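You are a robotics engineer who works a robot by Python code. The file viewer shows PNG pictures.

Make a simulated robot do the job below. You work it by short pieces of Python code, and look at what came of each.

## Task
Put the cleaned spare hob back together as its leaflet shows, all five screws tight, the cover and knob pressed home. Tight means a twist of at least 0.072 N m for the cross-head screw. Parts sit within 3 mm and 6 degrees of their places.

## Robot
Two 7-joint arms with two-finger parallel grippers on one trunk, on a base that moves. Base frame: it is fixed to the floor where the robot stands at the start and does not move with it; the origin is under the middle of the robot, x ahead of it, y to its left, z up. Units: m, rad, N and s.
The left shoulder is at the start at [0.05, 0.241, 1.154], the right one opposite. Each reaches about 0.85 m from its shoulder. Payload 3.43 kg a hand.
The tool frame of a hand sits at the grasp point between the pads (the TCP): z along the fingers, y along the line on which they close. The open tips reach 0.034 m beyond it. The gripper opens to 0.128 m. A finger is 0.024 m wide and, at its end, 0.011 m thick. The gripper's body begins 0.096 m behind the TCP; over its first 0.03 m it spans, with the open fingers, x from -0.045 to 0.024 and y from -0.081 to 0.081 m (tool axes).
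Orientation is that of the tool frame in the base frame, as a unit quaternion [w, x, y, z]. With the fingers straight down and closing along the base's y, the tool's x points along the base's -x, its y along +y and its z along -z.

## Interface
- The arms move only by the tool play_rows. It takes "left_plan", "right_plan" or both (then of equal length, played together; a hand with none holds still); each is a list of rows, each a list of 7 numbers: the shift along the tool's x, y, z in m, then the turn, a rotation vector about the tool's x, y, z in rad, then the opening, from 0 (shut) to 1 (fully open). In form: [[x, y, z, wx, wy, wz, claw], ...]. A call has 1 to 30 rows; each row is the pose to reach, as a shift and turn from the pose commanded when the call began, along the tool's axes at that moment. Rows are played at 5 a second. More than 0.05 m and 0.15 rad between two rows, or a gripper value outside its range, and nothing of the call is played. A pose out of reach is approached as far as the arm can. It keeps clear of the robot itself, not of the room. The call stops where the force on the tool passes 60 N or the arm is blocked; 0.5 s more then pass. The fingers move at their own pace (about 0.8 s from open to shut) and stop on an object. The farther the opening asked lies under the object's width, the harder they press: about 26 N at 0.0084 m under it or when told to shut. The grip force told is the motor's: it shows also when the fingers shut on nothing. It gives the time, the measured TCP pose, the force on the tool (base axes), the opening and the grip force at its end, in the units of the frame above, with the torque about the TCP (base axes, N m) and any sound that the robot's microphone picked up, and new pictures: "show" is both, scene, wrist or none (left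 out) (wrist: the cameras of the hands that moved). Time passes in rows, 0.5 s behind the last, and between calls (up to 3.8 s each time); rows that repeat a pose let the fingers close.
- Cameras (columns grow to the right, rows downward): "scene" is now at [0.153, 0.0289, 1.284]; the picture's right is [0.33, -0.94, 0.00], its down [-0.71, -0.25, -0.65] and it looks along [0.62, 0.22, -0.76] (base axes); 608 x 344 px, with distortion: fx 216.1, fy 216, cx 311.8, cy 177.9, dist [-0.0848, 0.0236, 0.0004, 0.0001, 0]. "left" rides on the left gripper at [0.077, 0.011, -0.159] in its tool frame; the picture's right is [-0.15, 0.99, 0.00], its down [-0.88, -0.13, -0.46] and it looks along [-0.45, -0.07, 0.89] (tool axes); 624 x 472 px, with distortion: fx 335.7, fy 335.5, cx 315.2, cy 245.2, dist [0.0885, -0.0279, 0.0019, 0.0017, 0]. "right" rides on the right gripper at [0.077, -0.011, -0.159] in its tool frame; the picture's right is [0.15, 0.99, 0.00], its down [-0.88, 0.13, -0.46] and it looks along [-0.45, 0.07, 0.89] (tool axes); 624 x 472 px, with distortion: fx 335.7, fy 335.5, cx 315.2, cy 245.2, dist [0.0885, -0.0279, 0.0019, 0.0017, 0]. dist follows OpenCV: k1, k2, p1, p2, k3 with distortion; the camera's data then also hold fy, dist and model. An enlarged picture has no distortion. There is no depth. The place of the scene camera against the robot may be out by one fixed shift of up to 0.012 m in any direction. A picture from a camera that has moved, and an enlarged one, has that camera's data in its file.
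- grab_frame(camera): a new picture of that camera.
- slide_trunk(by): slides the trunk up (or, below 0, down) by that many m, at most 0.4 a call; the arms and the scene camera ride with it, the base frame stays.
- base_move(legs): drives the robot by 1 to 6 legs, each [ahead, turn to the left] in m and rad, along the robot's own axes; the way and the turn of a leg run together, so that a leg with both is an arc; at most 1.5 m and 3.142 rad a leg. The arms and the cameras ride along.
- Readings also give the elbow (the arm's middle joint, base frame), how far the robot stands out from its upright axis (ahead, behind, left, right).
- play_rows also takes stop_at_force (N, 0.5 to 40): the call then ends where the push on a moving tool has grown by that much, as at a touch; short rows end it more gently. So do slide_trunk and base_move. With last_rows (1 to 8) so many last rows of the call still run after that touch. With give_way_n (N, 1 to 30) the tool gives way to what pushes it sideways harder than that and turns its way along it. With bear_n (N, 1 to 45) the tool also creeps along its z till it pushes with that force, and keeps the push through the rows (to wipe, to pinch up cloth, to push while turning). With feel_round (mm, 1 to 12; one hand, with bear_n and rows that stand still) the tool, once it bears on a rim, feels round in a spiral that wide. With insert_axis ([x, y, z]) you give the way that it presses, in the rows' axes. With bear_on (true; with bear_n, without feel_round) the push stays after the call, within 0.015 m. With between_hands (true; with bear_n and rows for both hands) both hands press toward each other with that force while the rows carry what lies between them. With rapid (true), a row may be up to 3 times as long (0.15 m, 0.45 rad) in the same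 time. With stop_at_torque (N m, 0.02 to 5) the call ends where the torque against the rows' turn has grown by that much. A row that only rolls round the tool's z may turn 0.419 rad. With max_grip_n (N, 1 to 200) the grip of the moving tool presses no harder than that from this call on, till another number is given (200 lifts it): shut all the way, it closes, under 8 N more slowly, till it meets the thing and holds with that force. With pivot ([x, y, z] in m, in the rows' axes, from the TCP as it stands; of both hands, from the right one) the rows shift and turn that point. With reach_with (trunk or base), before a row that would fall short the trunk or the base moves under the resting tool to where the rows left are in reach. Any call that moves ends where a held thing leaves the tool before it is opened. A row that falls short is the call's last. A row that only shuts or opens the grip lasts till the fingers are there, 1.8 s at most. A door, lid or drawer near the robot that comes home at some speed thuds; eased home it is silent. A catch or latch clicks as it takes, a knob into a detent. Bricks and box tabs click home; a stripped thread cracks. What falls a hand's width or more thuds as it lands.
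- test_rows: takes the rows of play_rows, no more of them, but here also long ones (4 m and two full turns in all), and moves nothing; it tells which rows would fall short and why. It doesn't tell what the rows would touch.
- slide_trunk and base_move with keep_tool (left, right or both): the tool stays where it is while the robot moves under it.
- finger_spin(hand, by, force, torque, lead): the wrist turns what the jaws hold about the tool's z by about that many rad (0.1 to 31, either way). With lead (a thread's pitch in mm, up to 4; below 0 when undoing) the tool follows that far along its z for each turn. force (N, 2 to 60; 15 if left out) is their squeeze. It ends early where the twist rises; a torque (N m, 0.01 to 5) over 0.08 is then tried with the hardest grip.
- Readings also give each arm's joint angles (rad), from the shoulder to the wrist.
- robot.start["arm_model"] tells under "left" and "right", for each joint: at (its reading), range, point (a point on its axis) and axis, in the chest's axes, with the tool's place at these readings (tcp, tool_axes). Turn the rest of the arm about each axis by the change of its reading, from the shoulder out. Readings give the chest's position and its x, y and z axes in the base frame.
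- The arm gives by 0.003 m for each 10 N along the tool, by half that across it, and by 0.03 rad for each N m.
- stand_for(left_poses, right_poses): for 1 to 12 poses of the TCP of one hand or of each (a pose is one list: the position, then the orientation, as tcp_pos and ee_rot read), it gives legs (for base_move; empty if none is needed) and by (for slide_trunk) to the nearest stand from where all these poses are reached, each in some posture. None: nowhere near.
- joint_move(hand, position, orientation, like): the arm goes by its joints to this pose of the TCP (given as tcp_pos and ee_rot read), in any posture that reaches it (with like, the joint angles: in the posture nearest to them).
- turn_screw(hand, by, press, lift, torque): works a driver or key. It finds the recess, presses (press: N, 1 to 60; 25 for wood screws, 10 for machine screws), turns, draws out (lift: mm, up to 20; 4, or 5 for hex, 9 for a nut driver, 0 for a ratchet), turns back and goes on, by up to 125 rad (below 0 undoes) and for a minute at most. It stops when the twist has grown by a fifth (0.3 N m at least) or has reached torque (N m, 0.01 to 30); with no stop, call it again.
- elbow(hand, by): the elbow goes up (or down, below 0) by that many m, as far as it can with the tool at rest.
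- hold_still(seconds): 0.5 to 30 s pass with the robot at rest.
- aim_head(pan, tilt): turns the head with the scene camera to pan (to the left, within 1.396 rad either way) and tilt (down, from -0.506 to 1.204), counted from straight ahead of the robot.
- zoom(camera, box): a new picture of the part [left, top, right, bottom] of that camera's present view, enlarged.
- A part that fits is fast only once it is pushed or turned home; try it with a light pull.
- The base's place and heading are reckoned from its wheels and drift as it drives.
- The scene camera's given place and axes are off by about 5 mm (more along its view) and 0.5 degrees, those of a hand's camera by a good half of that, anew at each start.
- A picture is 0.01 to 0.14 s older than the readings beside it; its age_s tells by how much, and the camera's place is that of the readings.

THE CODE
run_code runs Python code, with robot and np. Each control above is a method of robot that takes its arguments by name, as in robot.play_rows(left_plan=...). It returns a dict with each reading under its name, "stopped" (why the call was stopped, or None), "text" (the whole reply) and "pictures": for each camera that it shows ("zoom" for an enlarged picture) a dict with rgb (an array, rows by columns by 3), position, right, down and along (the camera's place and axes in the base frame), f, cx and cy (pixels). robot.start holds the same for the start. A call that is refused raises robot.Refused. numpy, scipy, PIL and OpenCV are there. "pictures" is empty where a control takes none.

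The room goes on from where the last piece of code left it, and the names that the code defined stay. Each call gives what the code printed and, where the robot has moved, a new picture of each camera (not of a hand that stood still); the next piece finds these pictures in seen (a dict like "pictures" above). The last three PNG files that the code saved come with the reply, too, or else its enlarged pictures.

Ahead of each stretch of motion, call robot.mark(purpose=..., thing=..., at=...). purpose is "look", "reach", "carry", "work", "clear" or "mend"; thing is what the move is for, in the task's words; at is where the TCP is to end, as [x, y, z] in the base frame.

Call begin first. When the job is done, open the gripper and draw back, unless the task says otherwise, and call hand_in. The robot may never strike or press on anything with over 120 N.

Request:
begin()

```text
The code runs in /workdir/runs/start0.
t: 0.0
left_tcp_pos: [0.3943, 0.3874, 1.138]
left_ee_rot: [0.0, 0.0, 1.0, 0.0]
left_ft_force: [-0.3, -0.1, -0.1]
left_moment: [0.02, -0.02, 0.02]
left_gripper_width: 0.128
left_grasp_force: 0.0
left_joint angles: [-0.237, 2.204, 0.49, 1.698, 2.206, -1.656, 0.391]
left_elbow: [0.1125, 0.4857, 1.3344]
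right_tcp_pos: [0.3044, 0.0162, 1.1414]
right_ee_rot: [0.0, 0.0, 1.0, 0.0]
right_ft_force: [1.0, 0.6, 0.4]
right_moment: [0.01, 0.01, 0.0]
right_gripper_width: 0.128
right_grasp_force: 0.0
right_joint angles: [1.854, 0.094, -1.107, 1.735, -1.18, 1.984, -1.351]
right_elbow: [0.3454, -0.2534, 1.2496]
trunk travel left (down, up): [-0.325, 0.076]
robot x, y, heading: [-0.0036, -0.0001, 0.001]
stands out: [0.439, 0.28, 0.557, 0.313]
chest position: [0.0008, -0.0003, 1.1539]
chest axes: [[1.0, 0.0, 0.0], [0.0, 1.0, 0.0], [0.0, 0.0, 1.0]]
head pan, tilt: [0.335, 0.857]
at 0 s; pictures: scene, right, left
```

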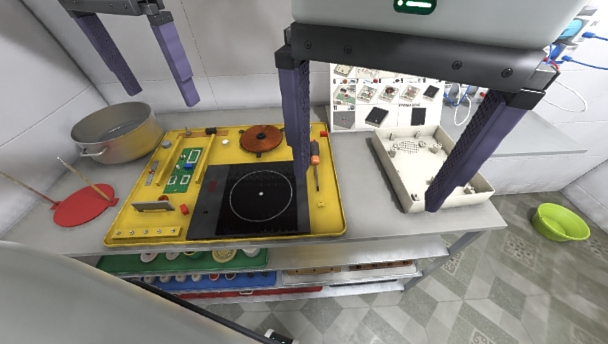

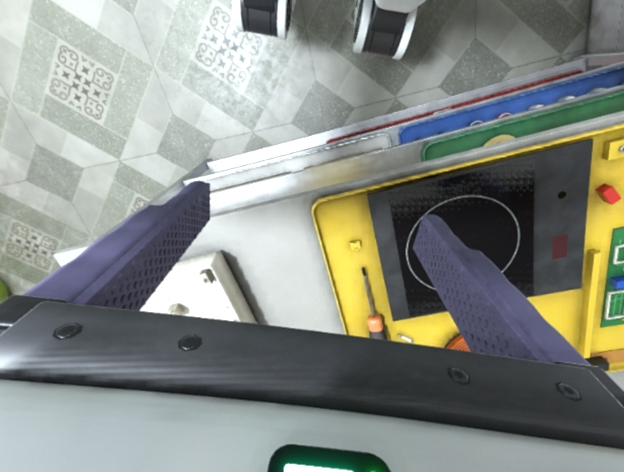

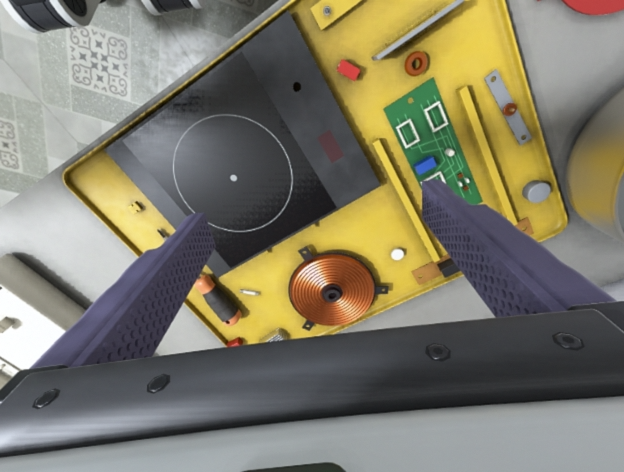

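```python
import numpy as np, cv2
from PIL import Image
print(robot.start.keys())
print(robot.start['arm_model'])
for k,v in robot.start['pictures'].items():
    print(k,{a:b for a,b in v.items() if a!='rgb'})
z=robot.zoom(camera='scene',box=[320,50,460,135])
z=robot.zoom(camera='scene',box=[95,110,355,255])
z=robot.zoom(camera='scene',box=[360,115,510,225])
print(z['text'])
```

```text
dict_keys(['stopped', 'text', 't', 'left_tcp_pos', 'left_ee_rot', 'left_ft_force', 'left_moment', 'left_gripper_width', 'left_grasp_force', 'left_joint angles', 'left_elbow', 'right_tcp_pos', 'right_ee_rot', 'right_ft_force', 'right_moment', 'right_gripper_width', 'right_grasp_force', 'right_joint angles', 'right_elbow', 'trunk travel left (down, up)', 'robot x, y, heading', 'stands out', 'chest position', 'chest axes', 'head pan, tilt', 'pictures', 'arm_model'])
{'left': {'at': [-0.23824, 2.2047, 0.49009, 1.69803, 2.20592, -1.65649, 0.3906], 'range': [[-1.15192, 2.96706], [-0.40143, 2.56563], [-2.56563, 2.56563], [0.03491, 2.51327], [-2.86234, 2.86234], [-2.00713, 2.00713], [-3.00197, 3.00197]], 'point': [[0.05, 0.1767, 0.0], [0.05, 0.2411, 0.0], [0.063, 0.3161, 0.0535], [0.1123, 0.4853, 0.1816], [0.2059, 0.4643, 0.2017], [0.3939, 0.387, 0.2193], [0.3939, 0.387, 0.1643]], 'axis': [[0.0, -1.0, 0.0], [0.9718, 0.0, -0.236], [-0.1398, -0.8057, -0.5756], [0.2896, 0.5226, -0.8019], [-0.9215, 0.3787, -0.086], [-0.3801, -0.9249, -0.0003], [-0.0005, -0.0001, 1.0]], 'slides': [False, False, False, False, False, False, False], 'tcp': [0.394, 0.387, -0.0167], 'tool_axes': [[-1.0, -0.0007, -0.0005], [-0.0007, 1.0, 0.0001], [0.0005, 0.0001, -1.0]]}, 'right': {'at': [1.85389, 0.09495, -1.10741, 1.73521, -1.17984, 1.98374, -1.35123], 'range': [[-1.15192, 2.96706], [-0.40143, 2.56563], [-2.56563, 2.56563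], [0.03491, 2.51327], [-2.86234, 2.86234], [-2.00713, 2.00713], [-3.00197, 3.00197]], 'point': [[0.05, -0.1768, 0.0], [0.05, -0.2412, 0.0], [0.1389, -0.25, 0.0259], [0.3454, -0.2527, 0.0953], [0.345, -0.1659, 0.1408], [0.3044, 0.0165, 0.2226], [0.3044, 0.0165, 0.1676]], 'axis': [[0.0, -1.0, 0.0], [0.2794, 0.0, -0.9602], [0.9558, -0.0948, 0.2781], [-0.2906, -0.445, 0.8471], [-0.1993, 0.894, 0.4013], [-0.976, -0.2178, 0.0005], [-0.0005, -0.0001, -1.0]], 'slides': [False, False, False, False, False, False, False], 'tcp': [0.3043, 0.0165, -0.0134], 'tool_axes': [[-1.0, 0.0, 0.0005], [0.0, 1.0, -0.0001], [-0.0005, -0.0001, -1.0]]}}
scene {'position': array([0.153 , 0.0289, 1.284 ]), 'right': array([ 0.3287, -0.9444,  0.    ]), 'down': array([-0.7141, -0.2485, -0.6544]), 'along': array([ 0.618 ,  0.2151, -0.7561]), 'f': 216.1, 'cx': 311.8, 'cy': 177.9, 'fy': 216.0, 'dist': array([-0.0848,  0.0236,  0.0004,  0.0001,  0.    ]), 'model': 'radial', 'age_s': 0.031}
right {'position': array([0.2278, 0.0047, 1.3002]), 'right': array([-1.460e-01,  9.893e-01, -8.000e-04]), 'down': array([0.8808, 0.1304, 0.4553]), 'along': array([ 0.4505,  0.0659, -0.8904]), 'f': 335.7, 'cx': 315.2, 'cy': 245.2, 'fy': 335.5, 'dist': array([ 0.0885, -0.0279,  0.0019,  0.0017,  0.    ]), 'model': 'radial', 'age_s': 0.036}
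left {'position': array([0.317 , 0.3988, 1.2984]), 'right': array([0.1449, 0.9894, 0.002 ]), 'down': array([ 0.8805, -0.1298,  0.456 ]), 'along': array([ 0.4514, -0.0643, -0.89  ]), 'f': 335.7, 'cx': 315.2, 'cy': 245.2, 'fy': 335.5, 'dist': array([ 0.0885, -0.0279,  0.0019,  0.0017,  0.    ]), 'model': 'radial', 'age_s': 0.03}
2.95 times; it has an f, cx and cy of its own
at 0 s; pictures: 002_zoom.png, 003_zoom.png, 004_zoom.png
```

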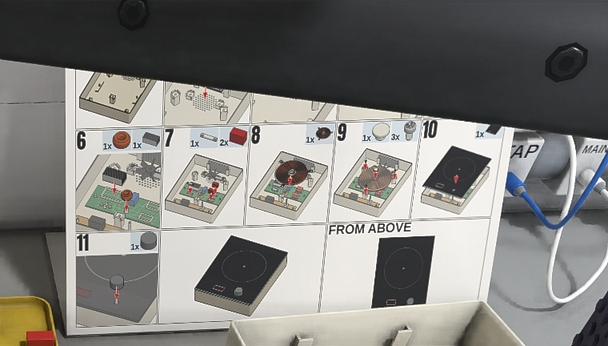

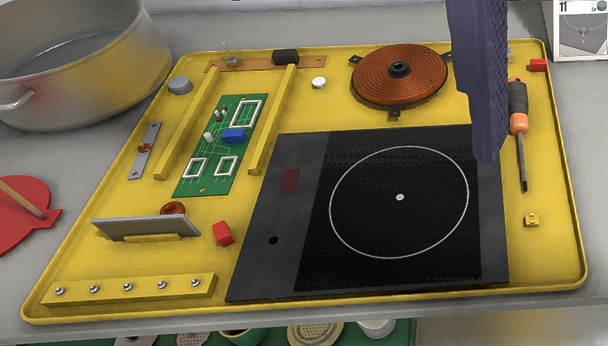

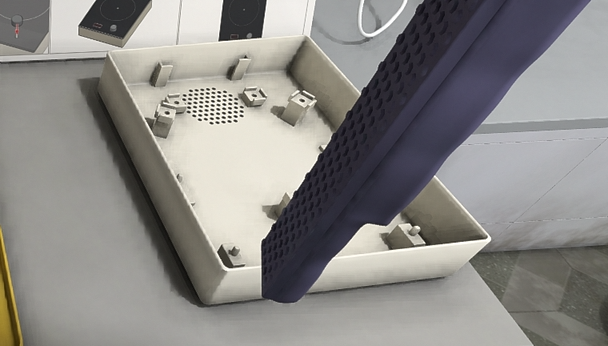

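```python
from scipy.spatial.transform import Rotation as Rot
import json, pickle
np.set_printoptions(precision=4,suppress=True,linewidth=160)
def K_of(p):
    return np.array([[p['f'],0,p['cx']],[0,p.get('fy',p['f']),p['cy']],[0,0,1.]])
def D_of(p):
    d=p.get('dist',None)
    return np.zeros(5) if d is None else np.array(d,float)
def Rc(p): return np.array([p['right'],p['down'],p['along']]).T
def ray(p,uv):
    x=cv2.undistortPointsIter(np.array([[uv]],float),K_of(p),D_of(p),None,None,(3,50,1e-9))[0,0]
    d=Rc(p)@np.array([x[0],x[1],1.]); return np.array(p['position']),d/np.linalg.norm(d)
def onz(p,uv,z):
    o,d=ray(p,uv); return o+d*(z-o[2])/d[2]
def proj(p,X):
    X=np.atleast_2d(np.array(X,float)); Xc=(X-np.array(p['position']))@Rc(p)
    u,_=cv2.projectPoints(Xc,np.zeros(3),np.zeros(3),K_of(p),D_of(p)); return u[:,0,:].squeeze()
def tri(obs):
    A=np.zeros((3,3));b=np.zeros(3);rs=[]
    for p,uv in obs:
        o,d=ray(p,uv);M=np.eye(3)-np.outer(d,d);A+=M;b+=M@o;rs.append((o,M))
    X=np.linalg.solve(A,b); return X,[round(float(np.linalg.norm(M@(X-o))),4) for o,M in rs]
def save(p,name,s=1,box=None):
    im=p['rgb'] if isinstance(p,dict) else p
    if box is not None: im=im[box[1]:box[3],box[0]:box[2]]
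    if s!=1: im=cv2.resize(im,None,fx=s,fy=s,interpolation=cv2.INTER_CUBIC)
    Image.fromarray(im).save(name)
P0=robot.start['pictures']
S,L,R=P0['scene'],P0['left'],P0['right']
print('cover centre',tri([(S,(261,194.5)),(L,(233.5,177.5))]))
print('coil centre',tri([(S,(261.5,136)),(L,(332,293))]))
print('cover hole',tri([(S,(209,212)),(L,(297,86.5)),(R,(562.5,194.5))]))
print('yellow small',tri([(S,(321,204)),(L,(136,206)),(R,(355,245))]))
print('knob',tri([(S,(166,143)),(L,(539,192))]))
for uv in [(105,245),(345,235),(325,123),(165,131)]: print('tray',onz(S,uv,0.86))
for uv in [(405,214),(495,191),(441,125),(375,131)]: print('base',onz(S,uv,0.90))
```

```text
cover centre (array([0.4304, 0.2663, 0.8263]), [0.002, 0.002])
coil centre (array([0.6474, 0.3803, 0.8293]), [0.0013, 0.0013])
cover hole (array([0.3349, 0.3727, 0.8234]), [0.0047, 0.0039, 0.0032])
yellow small (array([0.4601, 0.1073, 0.8149]), [0.003, 0.0025, 0.0044])
knob (array([0.5234, 0.6986, 0.8133]), [0.0006, 0.0006])
tray [0.172  0.5083 0.86  ]
tray [0.3712 0.0301 0.86  ]
tray [0.7441 0.1878 0.86  ]
tray [0.5345 0.6842 0.86  ]
base [ 0.4367 -0.0781  0.9   ]
base [ 0.5702 -0.282   0.9   ]
base [ 0.8051 -0.1701  0.9   ]
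base [0.6998 0.0229 0.9   ]
at 0 s; pictures: none, as the robot has not moved
```

```python
ST=dict(robot.start)
def upd(r):
    global ST
    ST.update({k:v for k,v in r.items() if k!='pictures'}); return r
def q2R(q): return Rot.from_quat([q[1],q[2],q[3],q[0]]).as_matrix()
def R2q(Rm):
    q=Rot.from_matrix(Rm).as_quat(); return [float(q[3]),float(q[0]),float(q[1]),float(q[2])]
def Rz(a): return Rot.from_rotvec([0,0,a]).as_matrix()
def Ry(a): return Rot.from_rotvec([0,a,0]).as_matrix()
def Rx(a): return Rot.from_rotvec([a,0,0]).as_matrix()
DOWN=np.diag([-1.,1,-1])
def Rd(yaw,pitch=0,roll=0): return Rz(yaw)@Ry(-pitch)@Rx(roll)@DOWN   # pitch>0: fingers lean forward
def pose(h): return np.array(ST[h+'_tcp_pos'],float),q2R(ST[h+'_ee_rot'])
CLAW={'left':1.0,'right':1.0}
def mkrows(h,wps,v=0.04,w=0.12,blend=0.0,n=None,ease=True,start=None):
    """wps: list of (pos,R,claw|None); rows along the path, corners rounded by blend"""
    p0,R0=pose(h) if start is None else start
    Ps=[p0];Rs=[R0];Cs=[CLAW[h]]
    for wp in wps:
        Ps.append(Ps[-1] if wp[0] is None else np.array(wp[0],float)); Rs.append(Rs[-1] if wp[1] is None else wp[1]); Cs.append(Cs[-1] if len(wp)<3 or wp[2] is None else wp[2])
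    dP=[];dR=[];dC=[]
    for i in range(len(Ps)-1):
        rv=Rot.from_matrix(Rs[i].T@Rs[i+1]).as_rotvec()
        m=max(4,int(max(np.linalg.norm(Ps[i+1]-Ps[i])/0.002,np.linalg.norm(rv)/0.006)))
        for k in range(m):
            t=k/m; dP.append(Ps[i]+(Ps[i+1]-Ps[i])*t); dR.append(Rs[i]@Rot.from_rotvec(rv*t).as_matrix()); dC.append(Cs[i]+(Cs[i+1]-Cs[i])*t)
    dP.append(Ps[-1]);dR.append(Rs[-1]);dC.append(Cs[-1]); dP=np.array(dP)
    if blend>0:
        k=int(blend/0.002); N=len(dP); Q=dP.copy()
        for i in range(N):
            kk=min(k,i,N-1-i); Q[i]=dP[i-kk:i+kk+1].mean(0)
        dP=Q
    c=[0]
    for i in range(len(dP)-1):
        c.append(c[-1]+max(np.linalg.norm(dP[i+1]-dP[i])/v,Rot.from_matrix(dR[i].T@dR[i+1]).magnitude()/w,1e-4))
    c=np.array(c); T=c[-1]
    if n is None: n=max(1,int(np.ceil(T+(1.0 if ease and T>2 else 0)-1e-6)))
    st=np.ones(n)
    if ease and n>=4: st[0]=0.55; st[-1]=0.45
    s=np.cumsum(st)/st.sum()*T
    rows=[]
    for x in s:
        i=min(np.searchsorted(c,x,side='right')-1,len(c)-2); t=min(1,(x-c[i])/(c[i+1]-c[i]))
        p=dP[i]+(dP[i+1]-dP[i])*t; Rm=dR[i]@Rot.from_rotvec(Rot.from_matrix(dR[i].T@dR[i+1]).as_rotvec()*t).as_matrix()
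        rows.append([float(a) for a in list(R0.T@(p-p0))+list(Rot.from_matrix(R0.T@Rm).as_rotvec())+[np.clip(dC[i]+(dC[i+1]-dC[i])*t,0,1)]])
    return rows
def rep(r,h=None):
    for hh in ([h] if h else ['left','right']):
        p,Rm=pose(hh); M=Rm@DOWN.T; e=Rot.from_matrix(M).as_euler('ZYX')
        print(hh,'p',p,'yaw/pitch/roll %.3f %.3f %.3f'%(e[0],-e[1],e[2]),'F',ST[hh+'_ft_force'],'M',ST[hh+'_moment'],'w',ST[hh+'_gripper_width'],'g',ST[hh+'_grasp_force'])
    known=('t:','left_','right_','trunk travel','robot x','stands out','chest','head pan')
    ex=[l for l in r['text'].split('\n') if not l.startswith(known)]
    print('  t',r.get('t'),'stopped:',r['stopped'],'|',' / '.join(ex))
def play(h,rows,quiet=False,**kw):
    r=upd(robot.play_rows(**{h+'_plan':rows},**kw)); CLAW[h]=rows[-1][6]
    if not quiet: rep(r,h)
    return r
def go(h,wps,v=0.04,w=0.12,blend=0.0,n=None,ease=True,hold=0,**kw):
    rows=mkrows(h,wps,v,w,blend,n,ease); rows+= [rows[-1]]*hold
    return play(h,rows,**kw)
def test(h,wps,**kw):
    r=robot.test_rows(**{h+'_plan':mkrows(h,wps,**kw)}); print(r['text']); return r
test('right',[([0.50,-0.22,1.06],Rd(0.39),1)])
```

```text
every row is in reach
at 0 s; pictures: scene
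```

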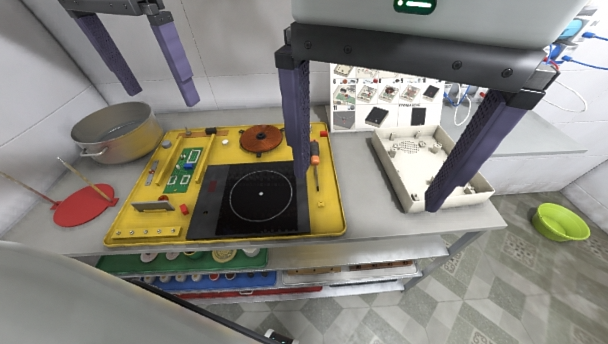

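```python
robot.mark(purpose='look',thing='leaflet and hob base',at=[0.58,-0.19,1.06])
r=go('right',[([0.58,-0.19,1.06],Rd(0.39),1)],show='both')
A1=r['pictures']
```

```text
right p [ 0.5789 -0.1896  1.0583] yaw/pitch/roll 0.394 -0.002 0.002 F [0.0, 1.1, -0.3] M [-0.01, -0.02, 0.02] w 0.128 g 0.1
  t 2.5 stopped: None | right joints allow a turn about the tool's z of: [5.934, 0.0]
at 2 s; pictures: scene, right
```

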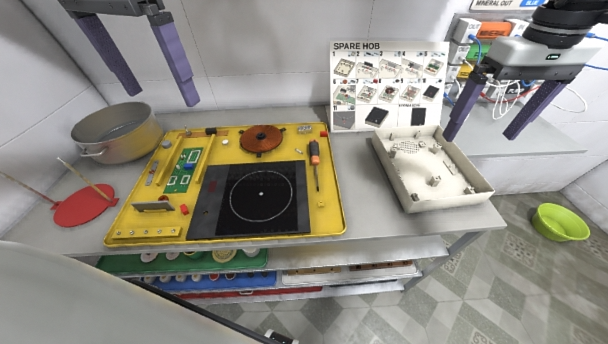

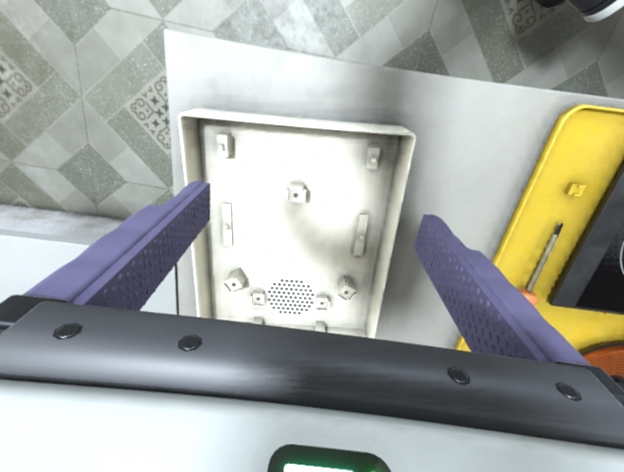

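```python
def zoom(cam,box,name=None,s=1):
    z=robot.zoom(camera=cam,box=[float(b) for b in box])['pictures']['zoom']
    if name: save(z,name,s)
    return z
z=zoom('scene',[325,36,455,136],'a.png',2)
z=zoom('scene',[328,48,392,84],'b.png',2)
z=zoom('scene',[385,48,449,84],'c.png',2)
```

```text
at 2 s; pictures: a.png, b.png, c.png
```

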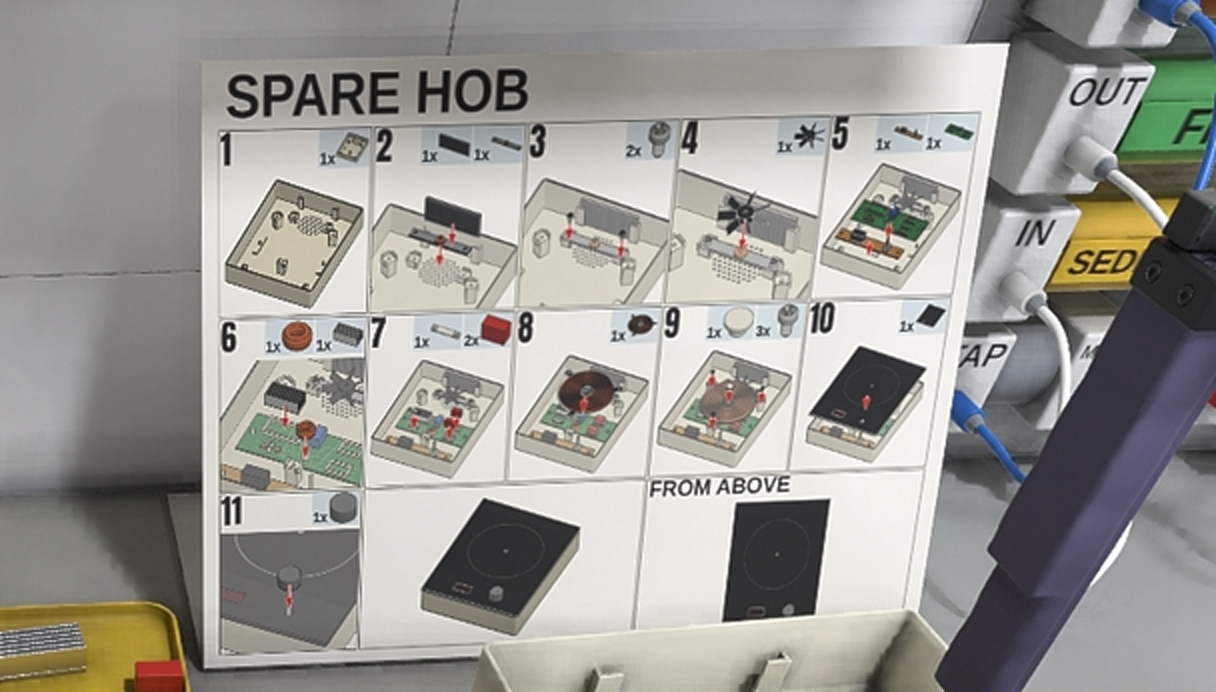

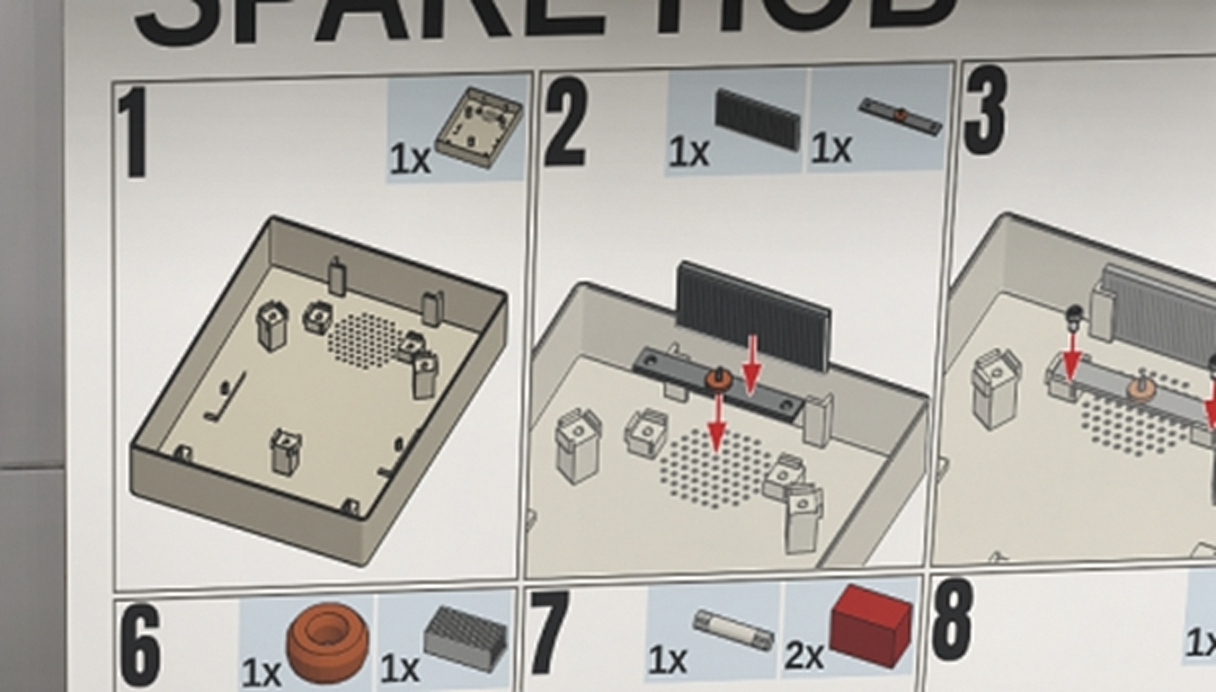

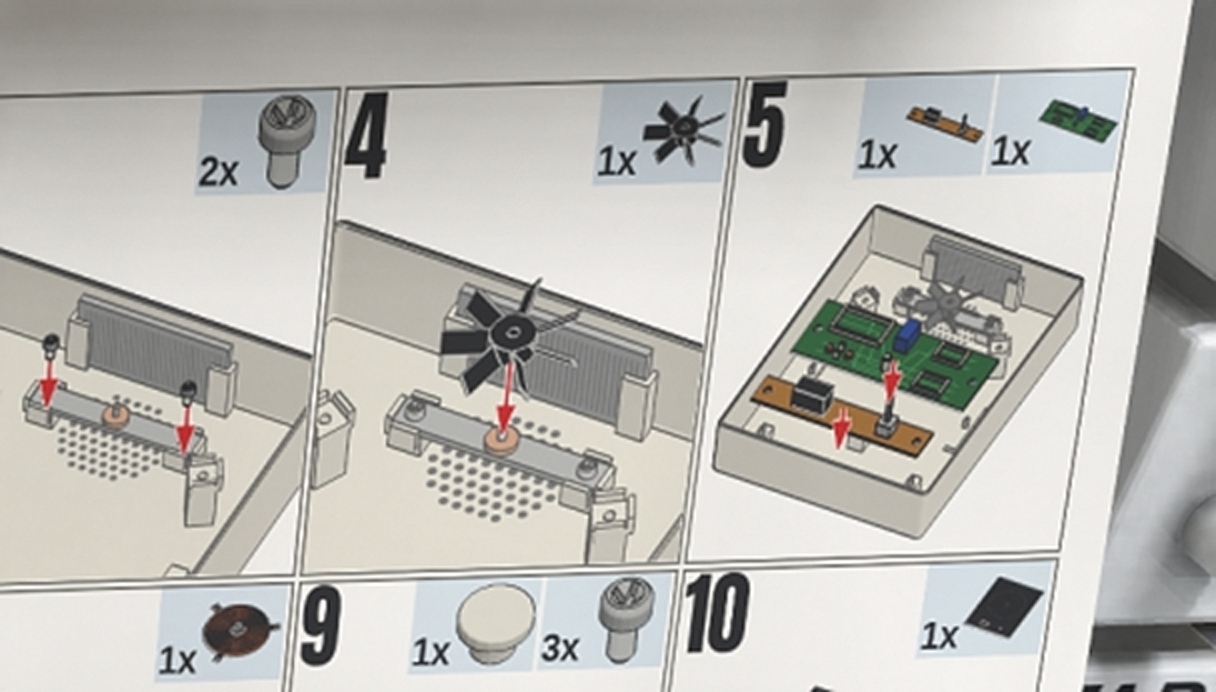

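```python
z=zoom('scene',[328,74,392,110],'a.png',2)
z=zoom('scene',[385,74,449,110],'b.png',2)
z=zoom('scene',[328,98,448,135],'c.png',2)
```

```text
at 2 s; pictures: a.png, b.png, c.png
```

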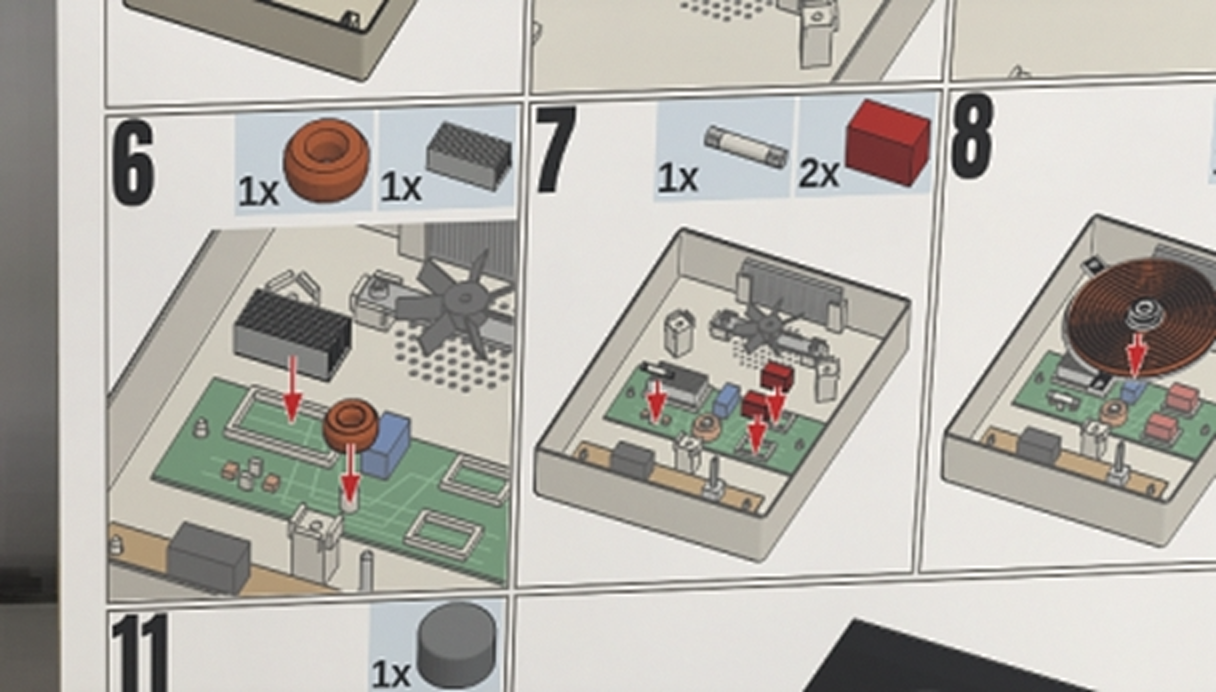

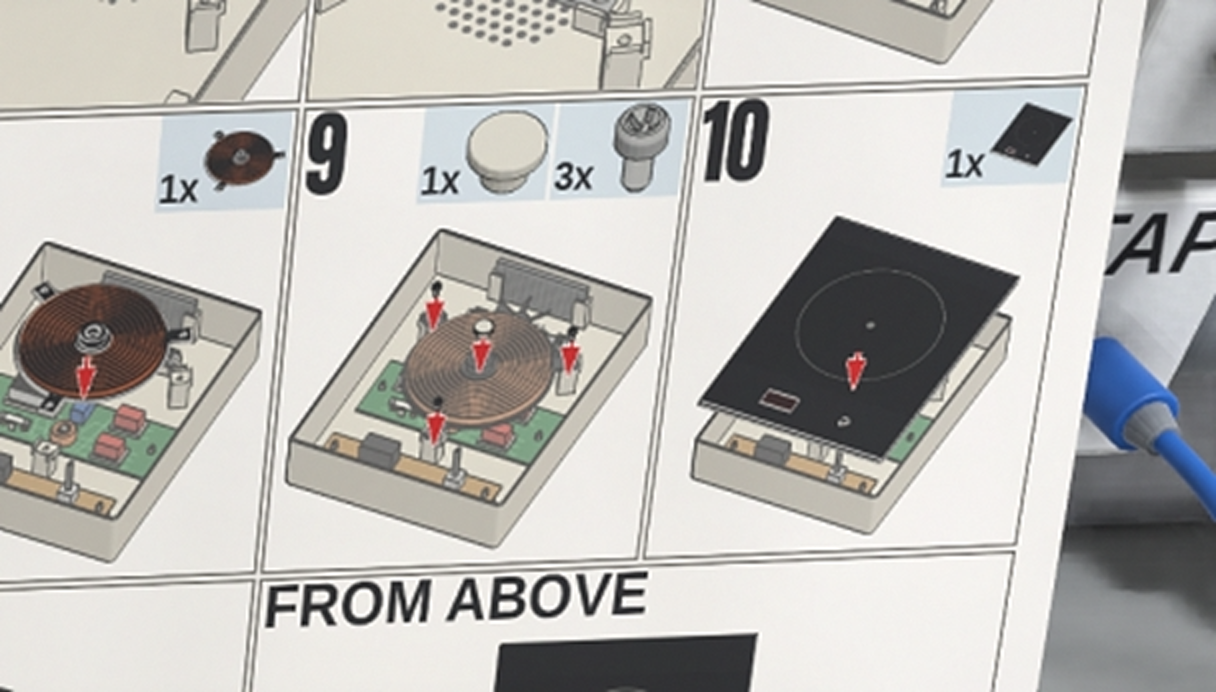

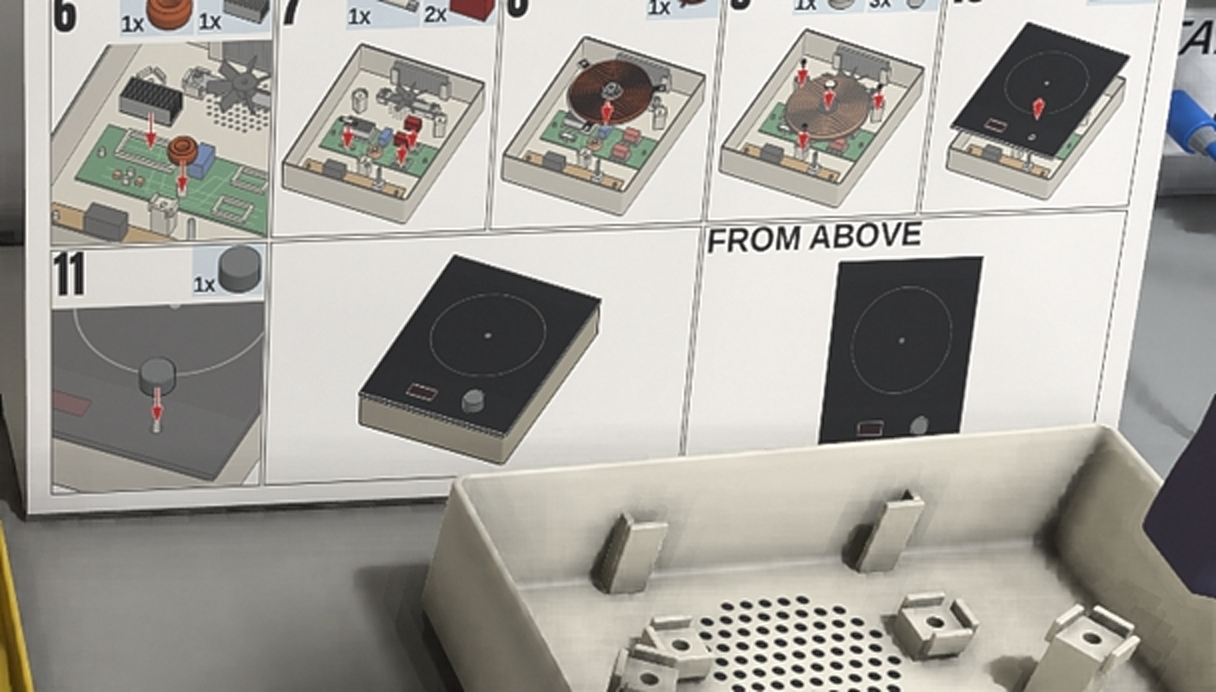

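```python
z=zoom('scene',[140,115,250,177],'a.png',2)
z=zoom('scene',[235,115,345,177],'b.png',2)
z=zoom('scene',[100,180,210,250],'c.png',2)
```

```text
at 2 s; pictures: a.png, b.png, c.png
```

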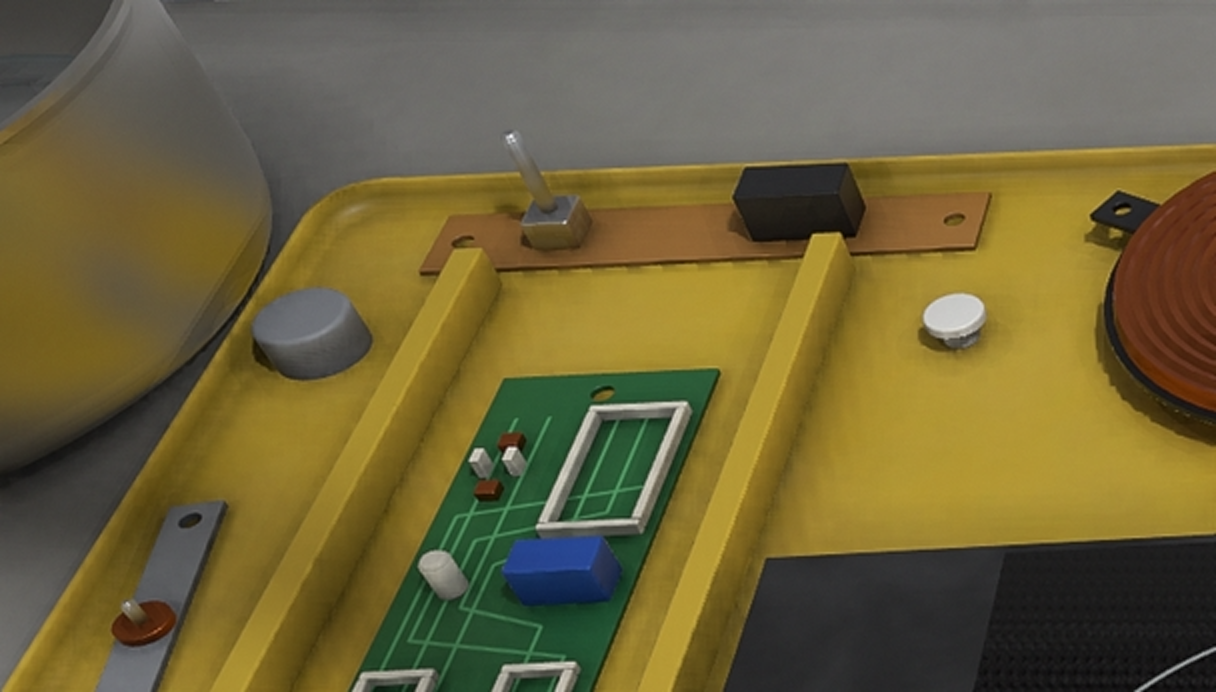

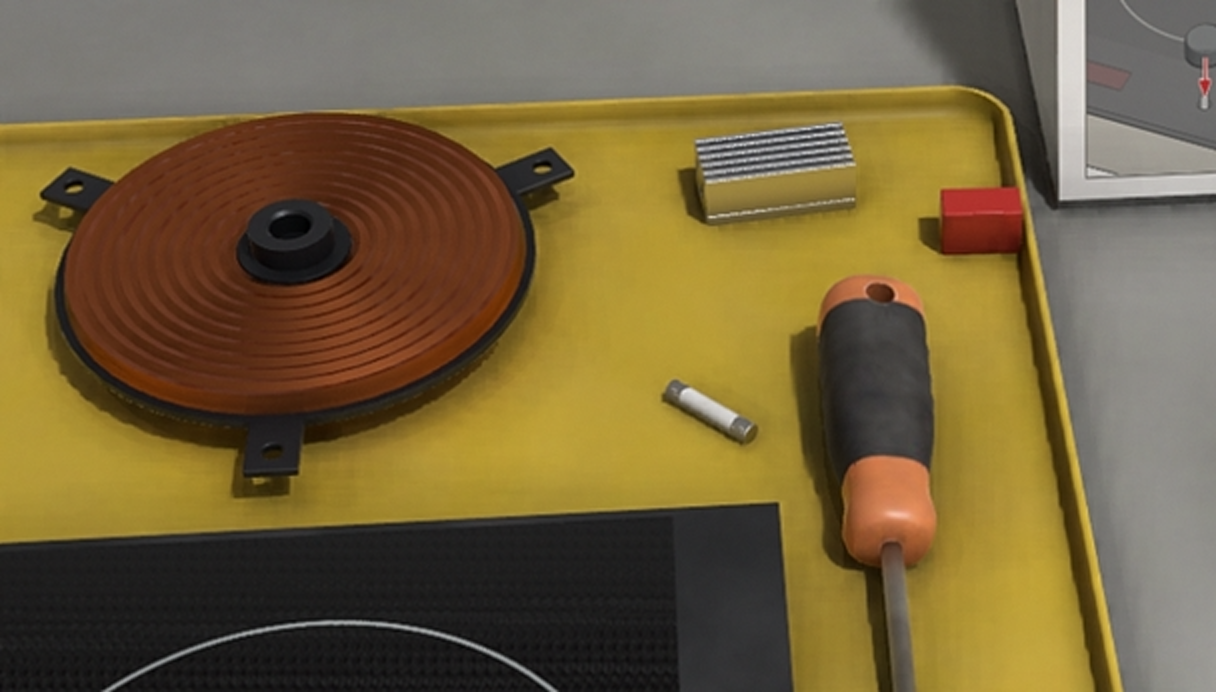

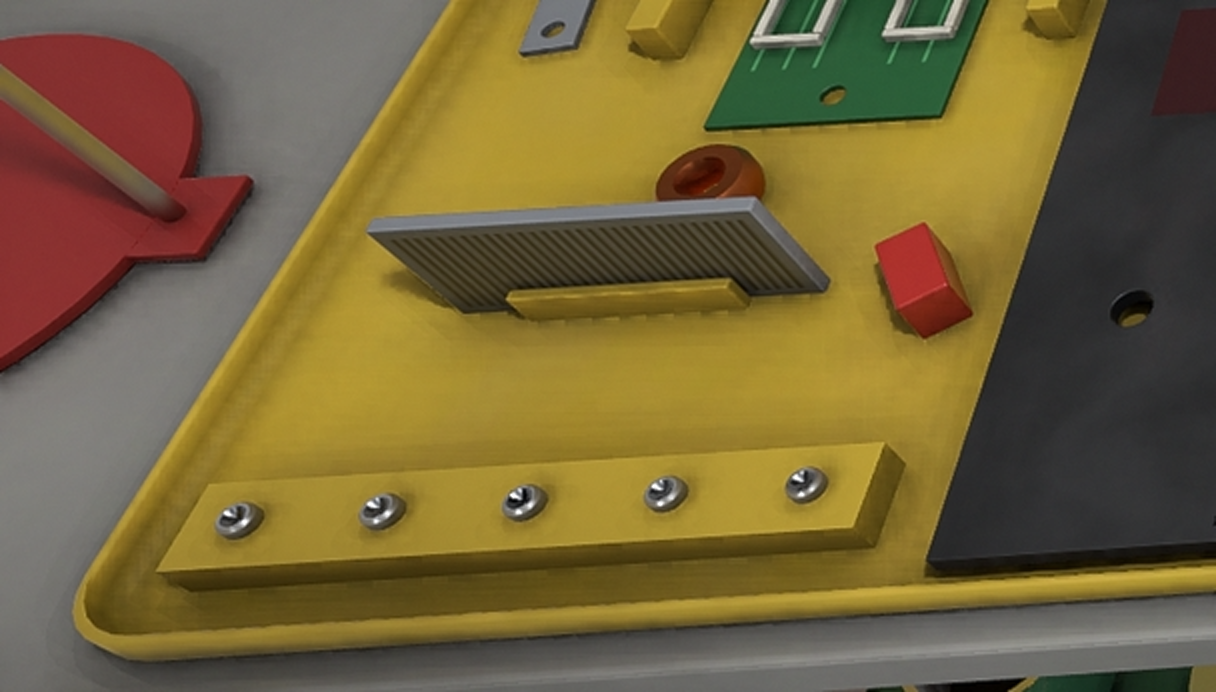

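```python
z=zoom('left',[300,0,580,212],'a.png',2)
z=zoom('left',[190,215,450,355],'b.png',2)
z=zoom('scene',[280,155,360,240],'c.png',2)
```

```text
at 2 s; pictures: a.png, b.png, c.png
```

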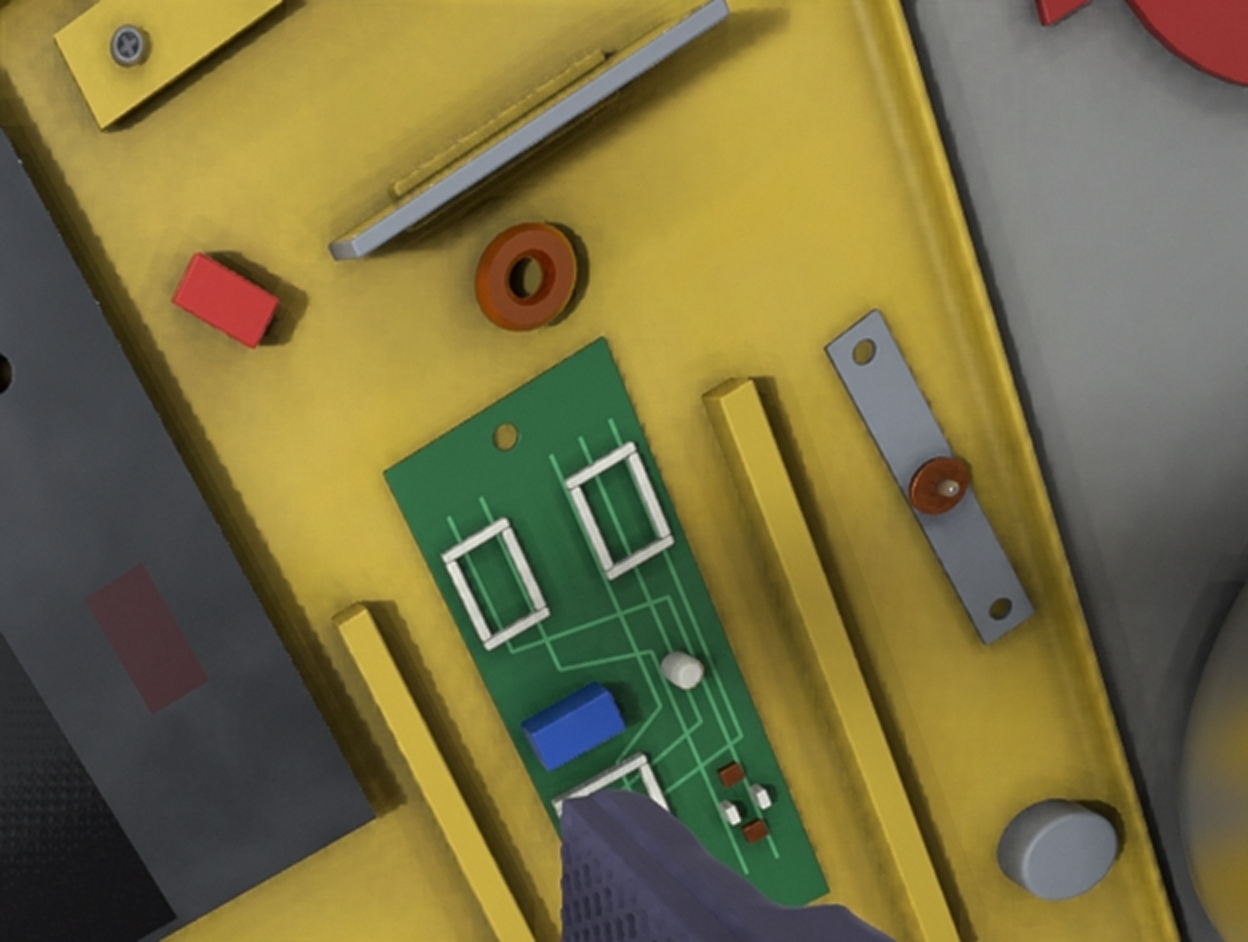

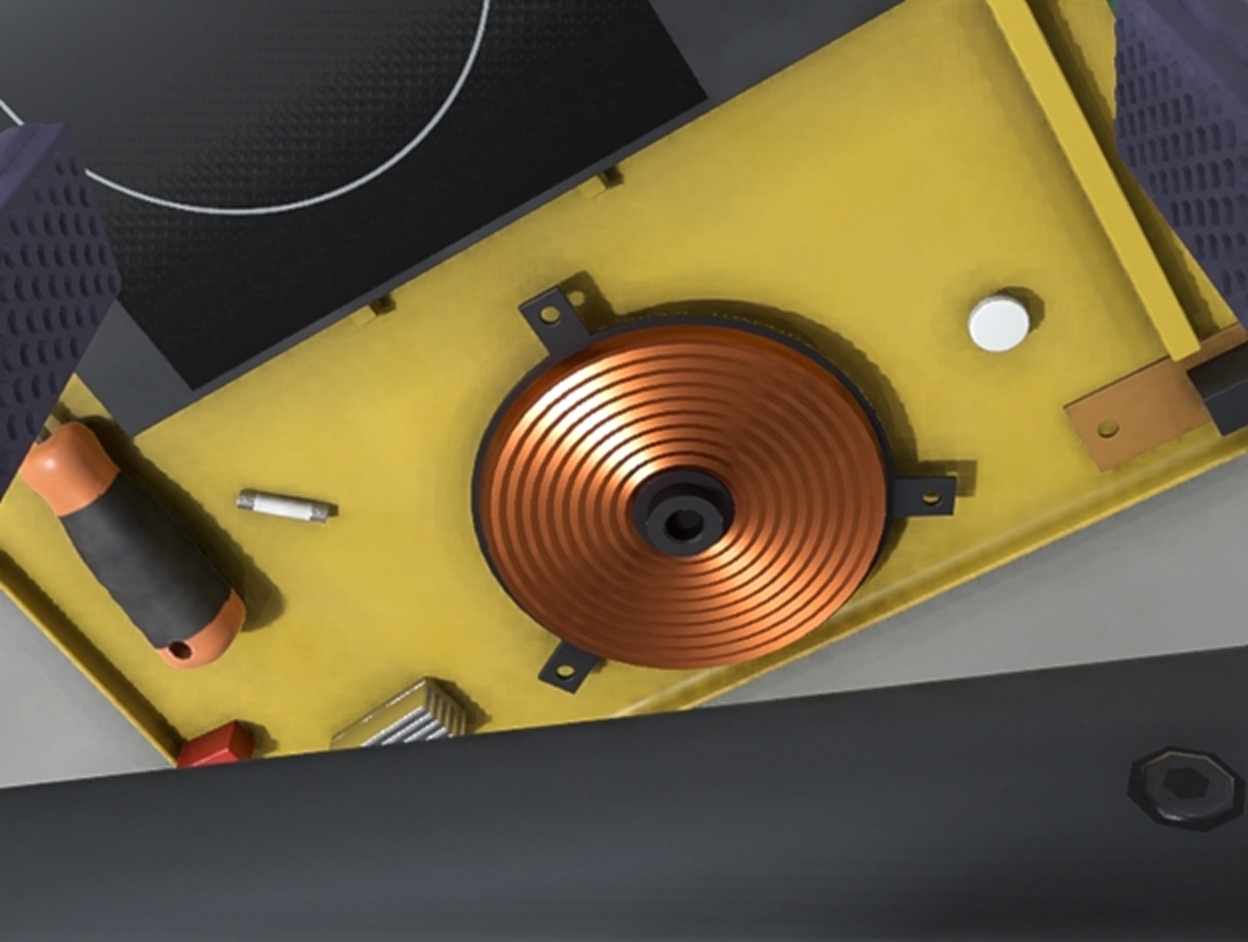

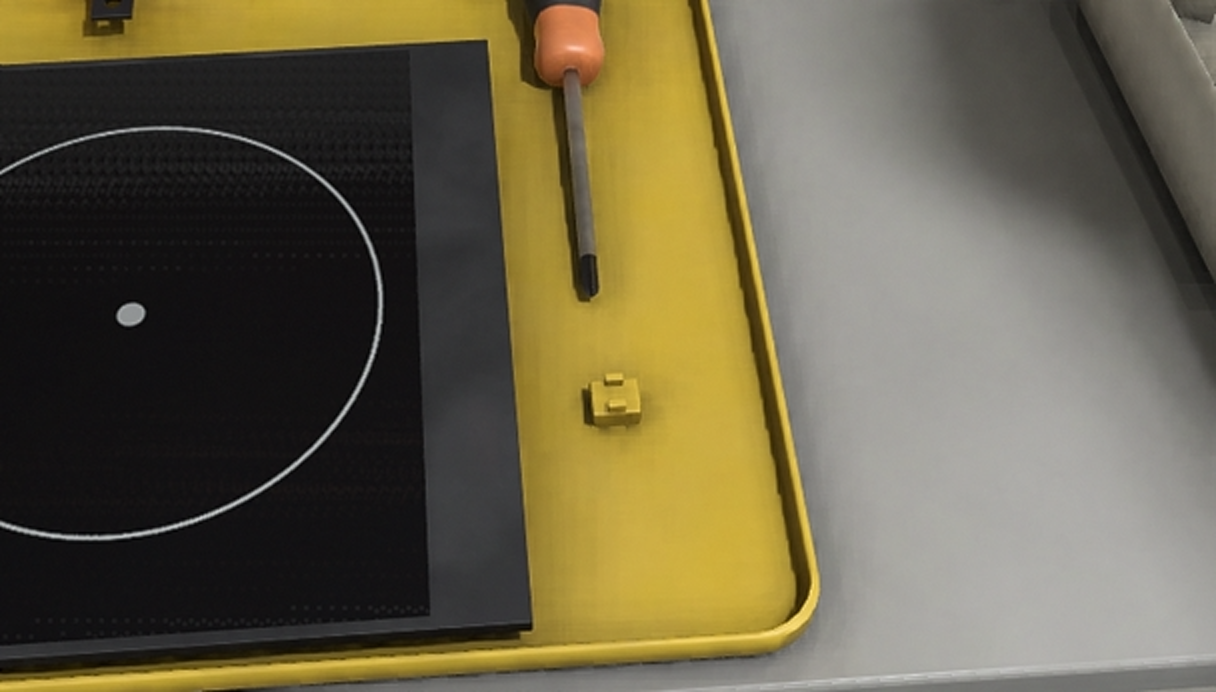

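```python
z=zoom('scene',[0,85,200,240],'a.png',2)
z=zoom('scene',[80,230,280,320],'b.png',2)
z=zoom('scene',[260,215,480,320],'c.png',2)
```

```text
at 2 s; pictures: a.png, b.png, c.png
```

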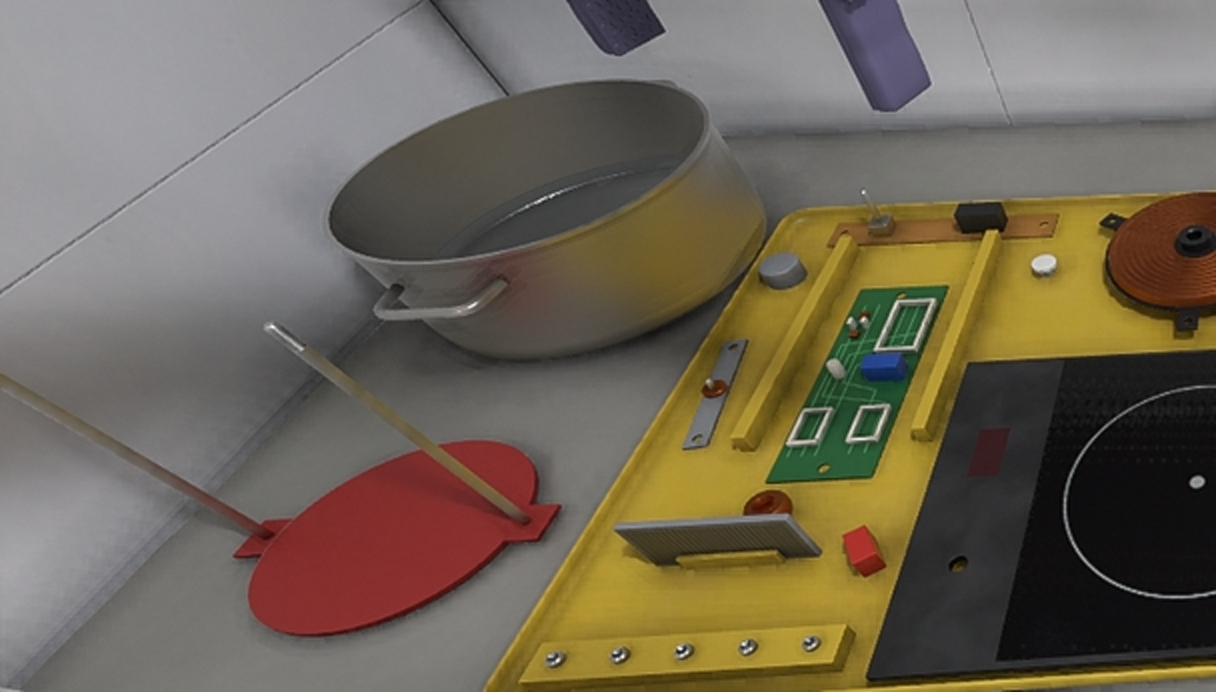

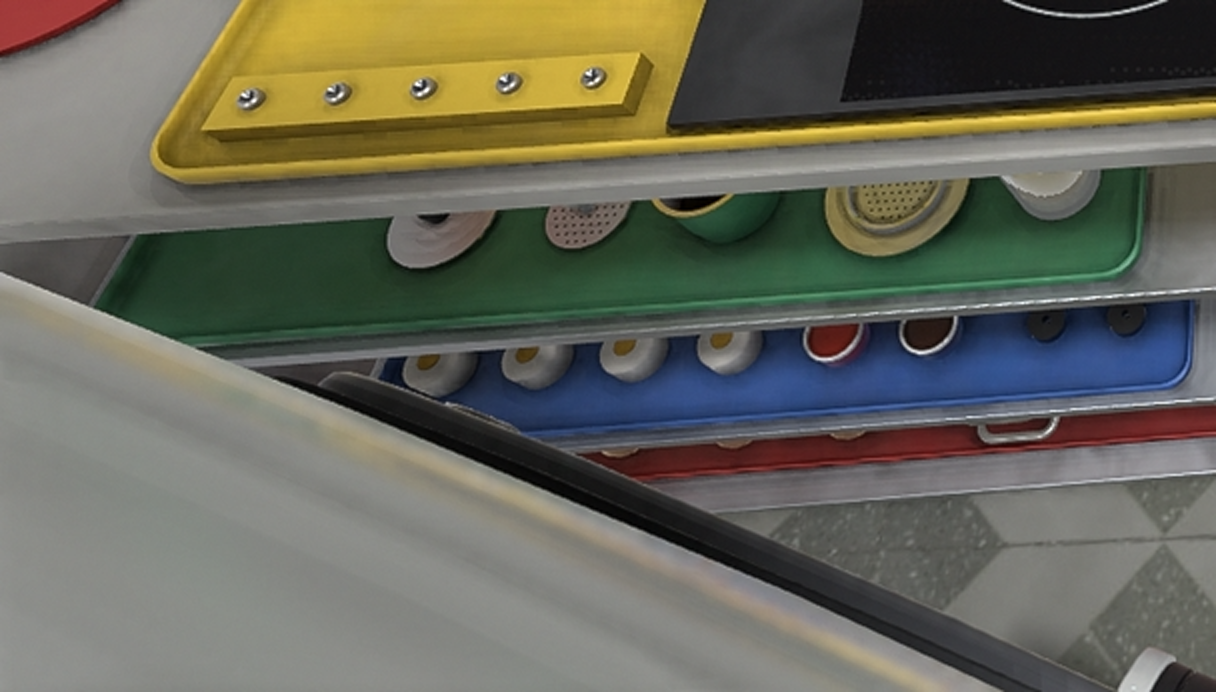

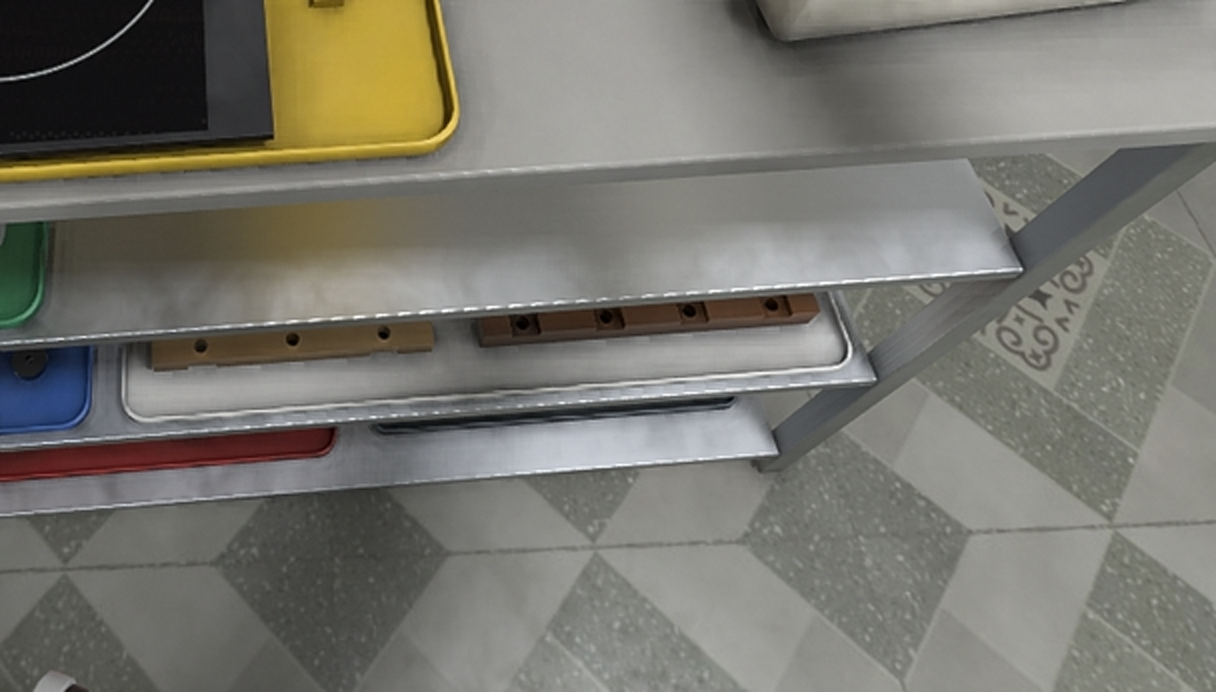

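```python
zS=zoom('scene',[232,120,292,160],'a.png',2)
zL=zoom('left',[275,238,395,338],'b.png',2)
z=zoom('left',[500,60,624,330],'c.png',2)
print(zS['rgb'].shape,zL['rgb'].shape,{k:v for k,v in zS.items() if k!='rgb'})
```

```text
(346, 608, 3) (471, 624, 3) {'position': array([0.153 , 0.0291, 1.2845]), 'right': array([ 0.3287, -0.9444,  0.0001]), 'down': array([-0.7141, -0.2486, -0.6544]), 'along': array([ 0.6181,  0.215 , -0.7562]), 'f': 1820.2, 'cx': 729.3, 'cy': 496.9, 'age_s': 0.027}
at 2 s; pictures: a.png, b.png, c.png
```

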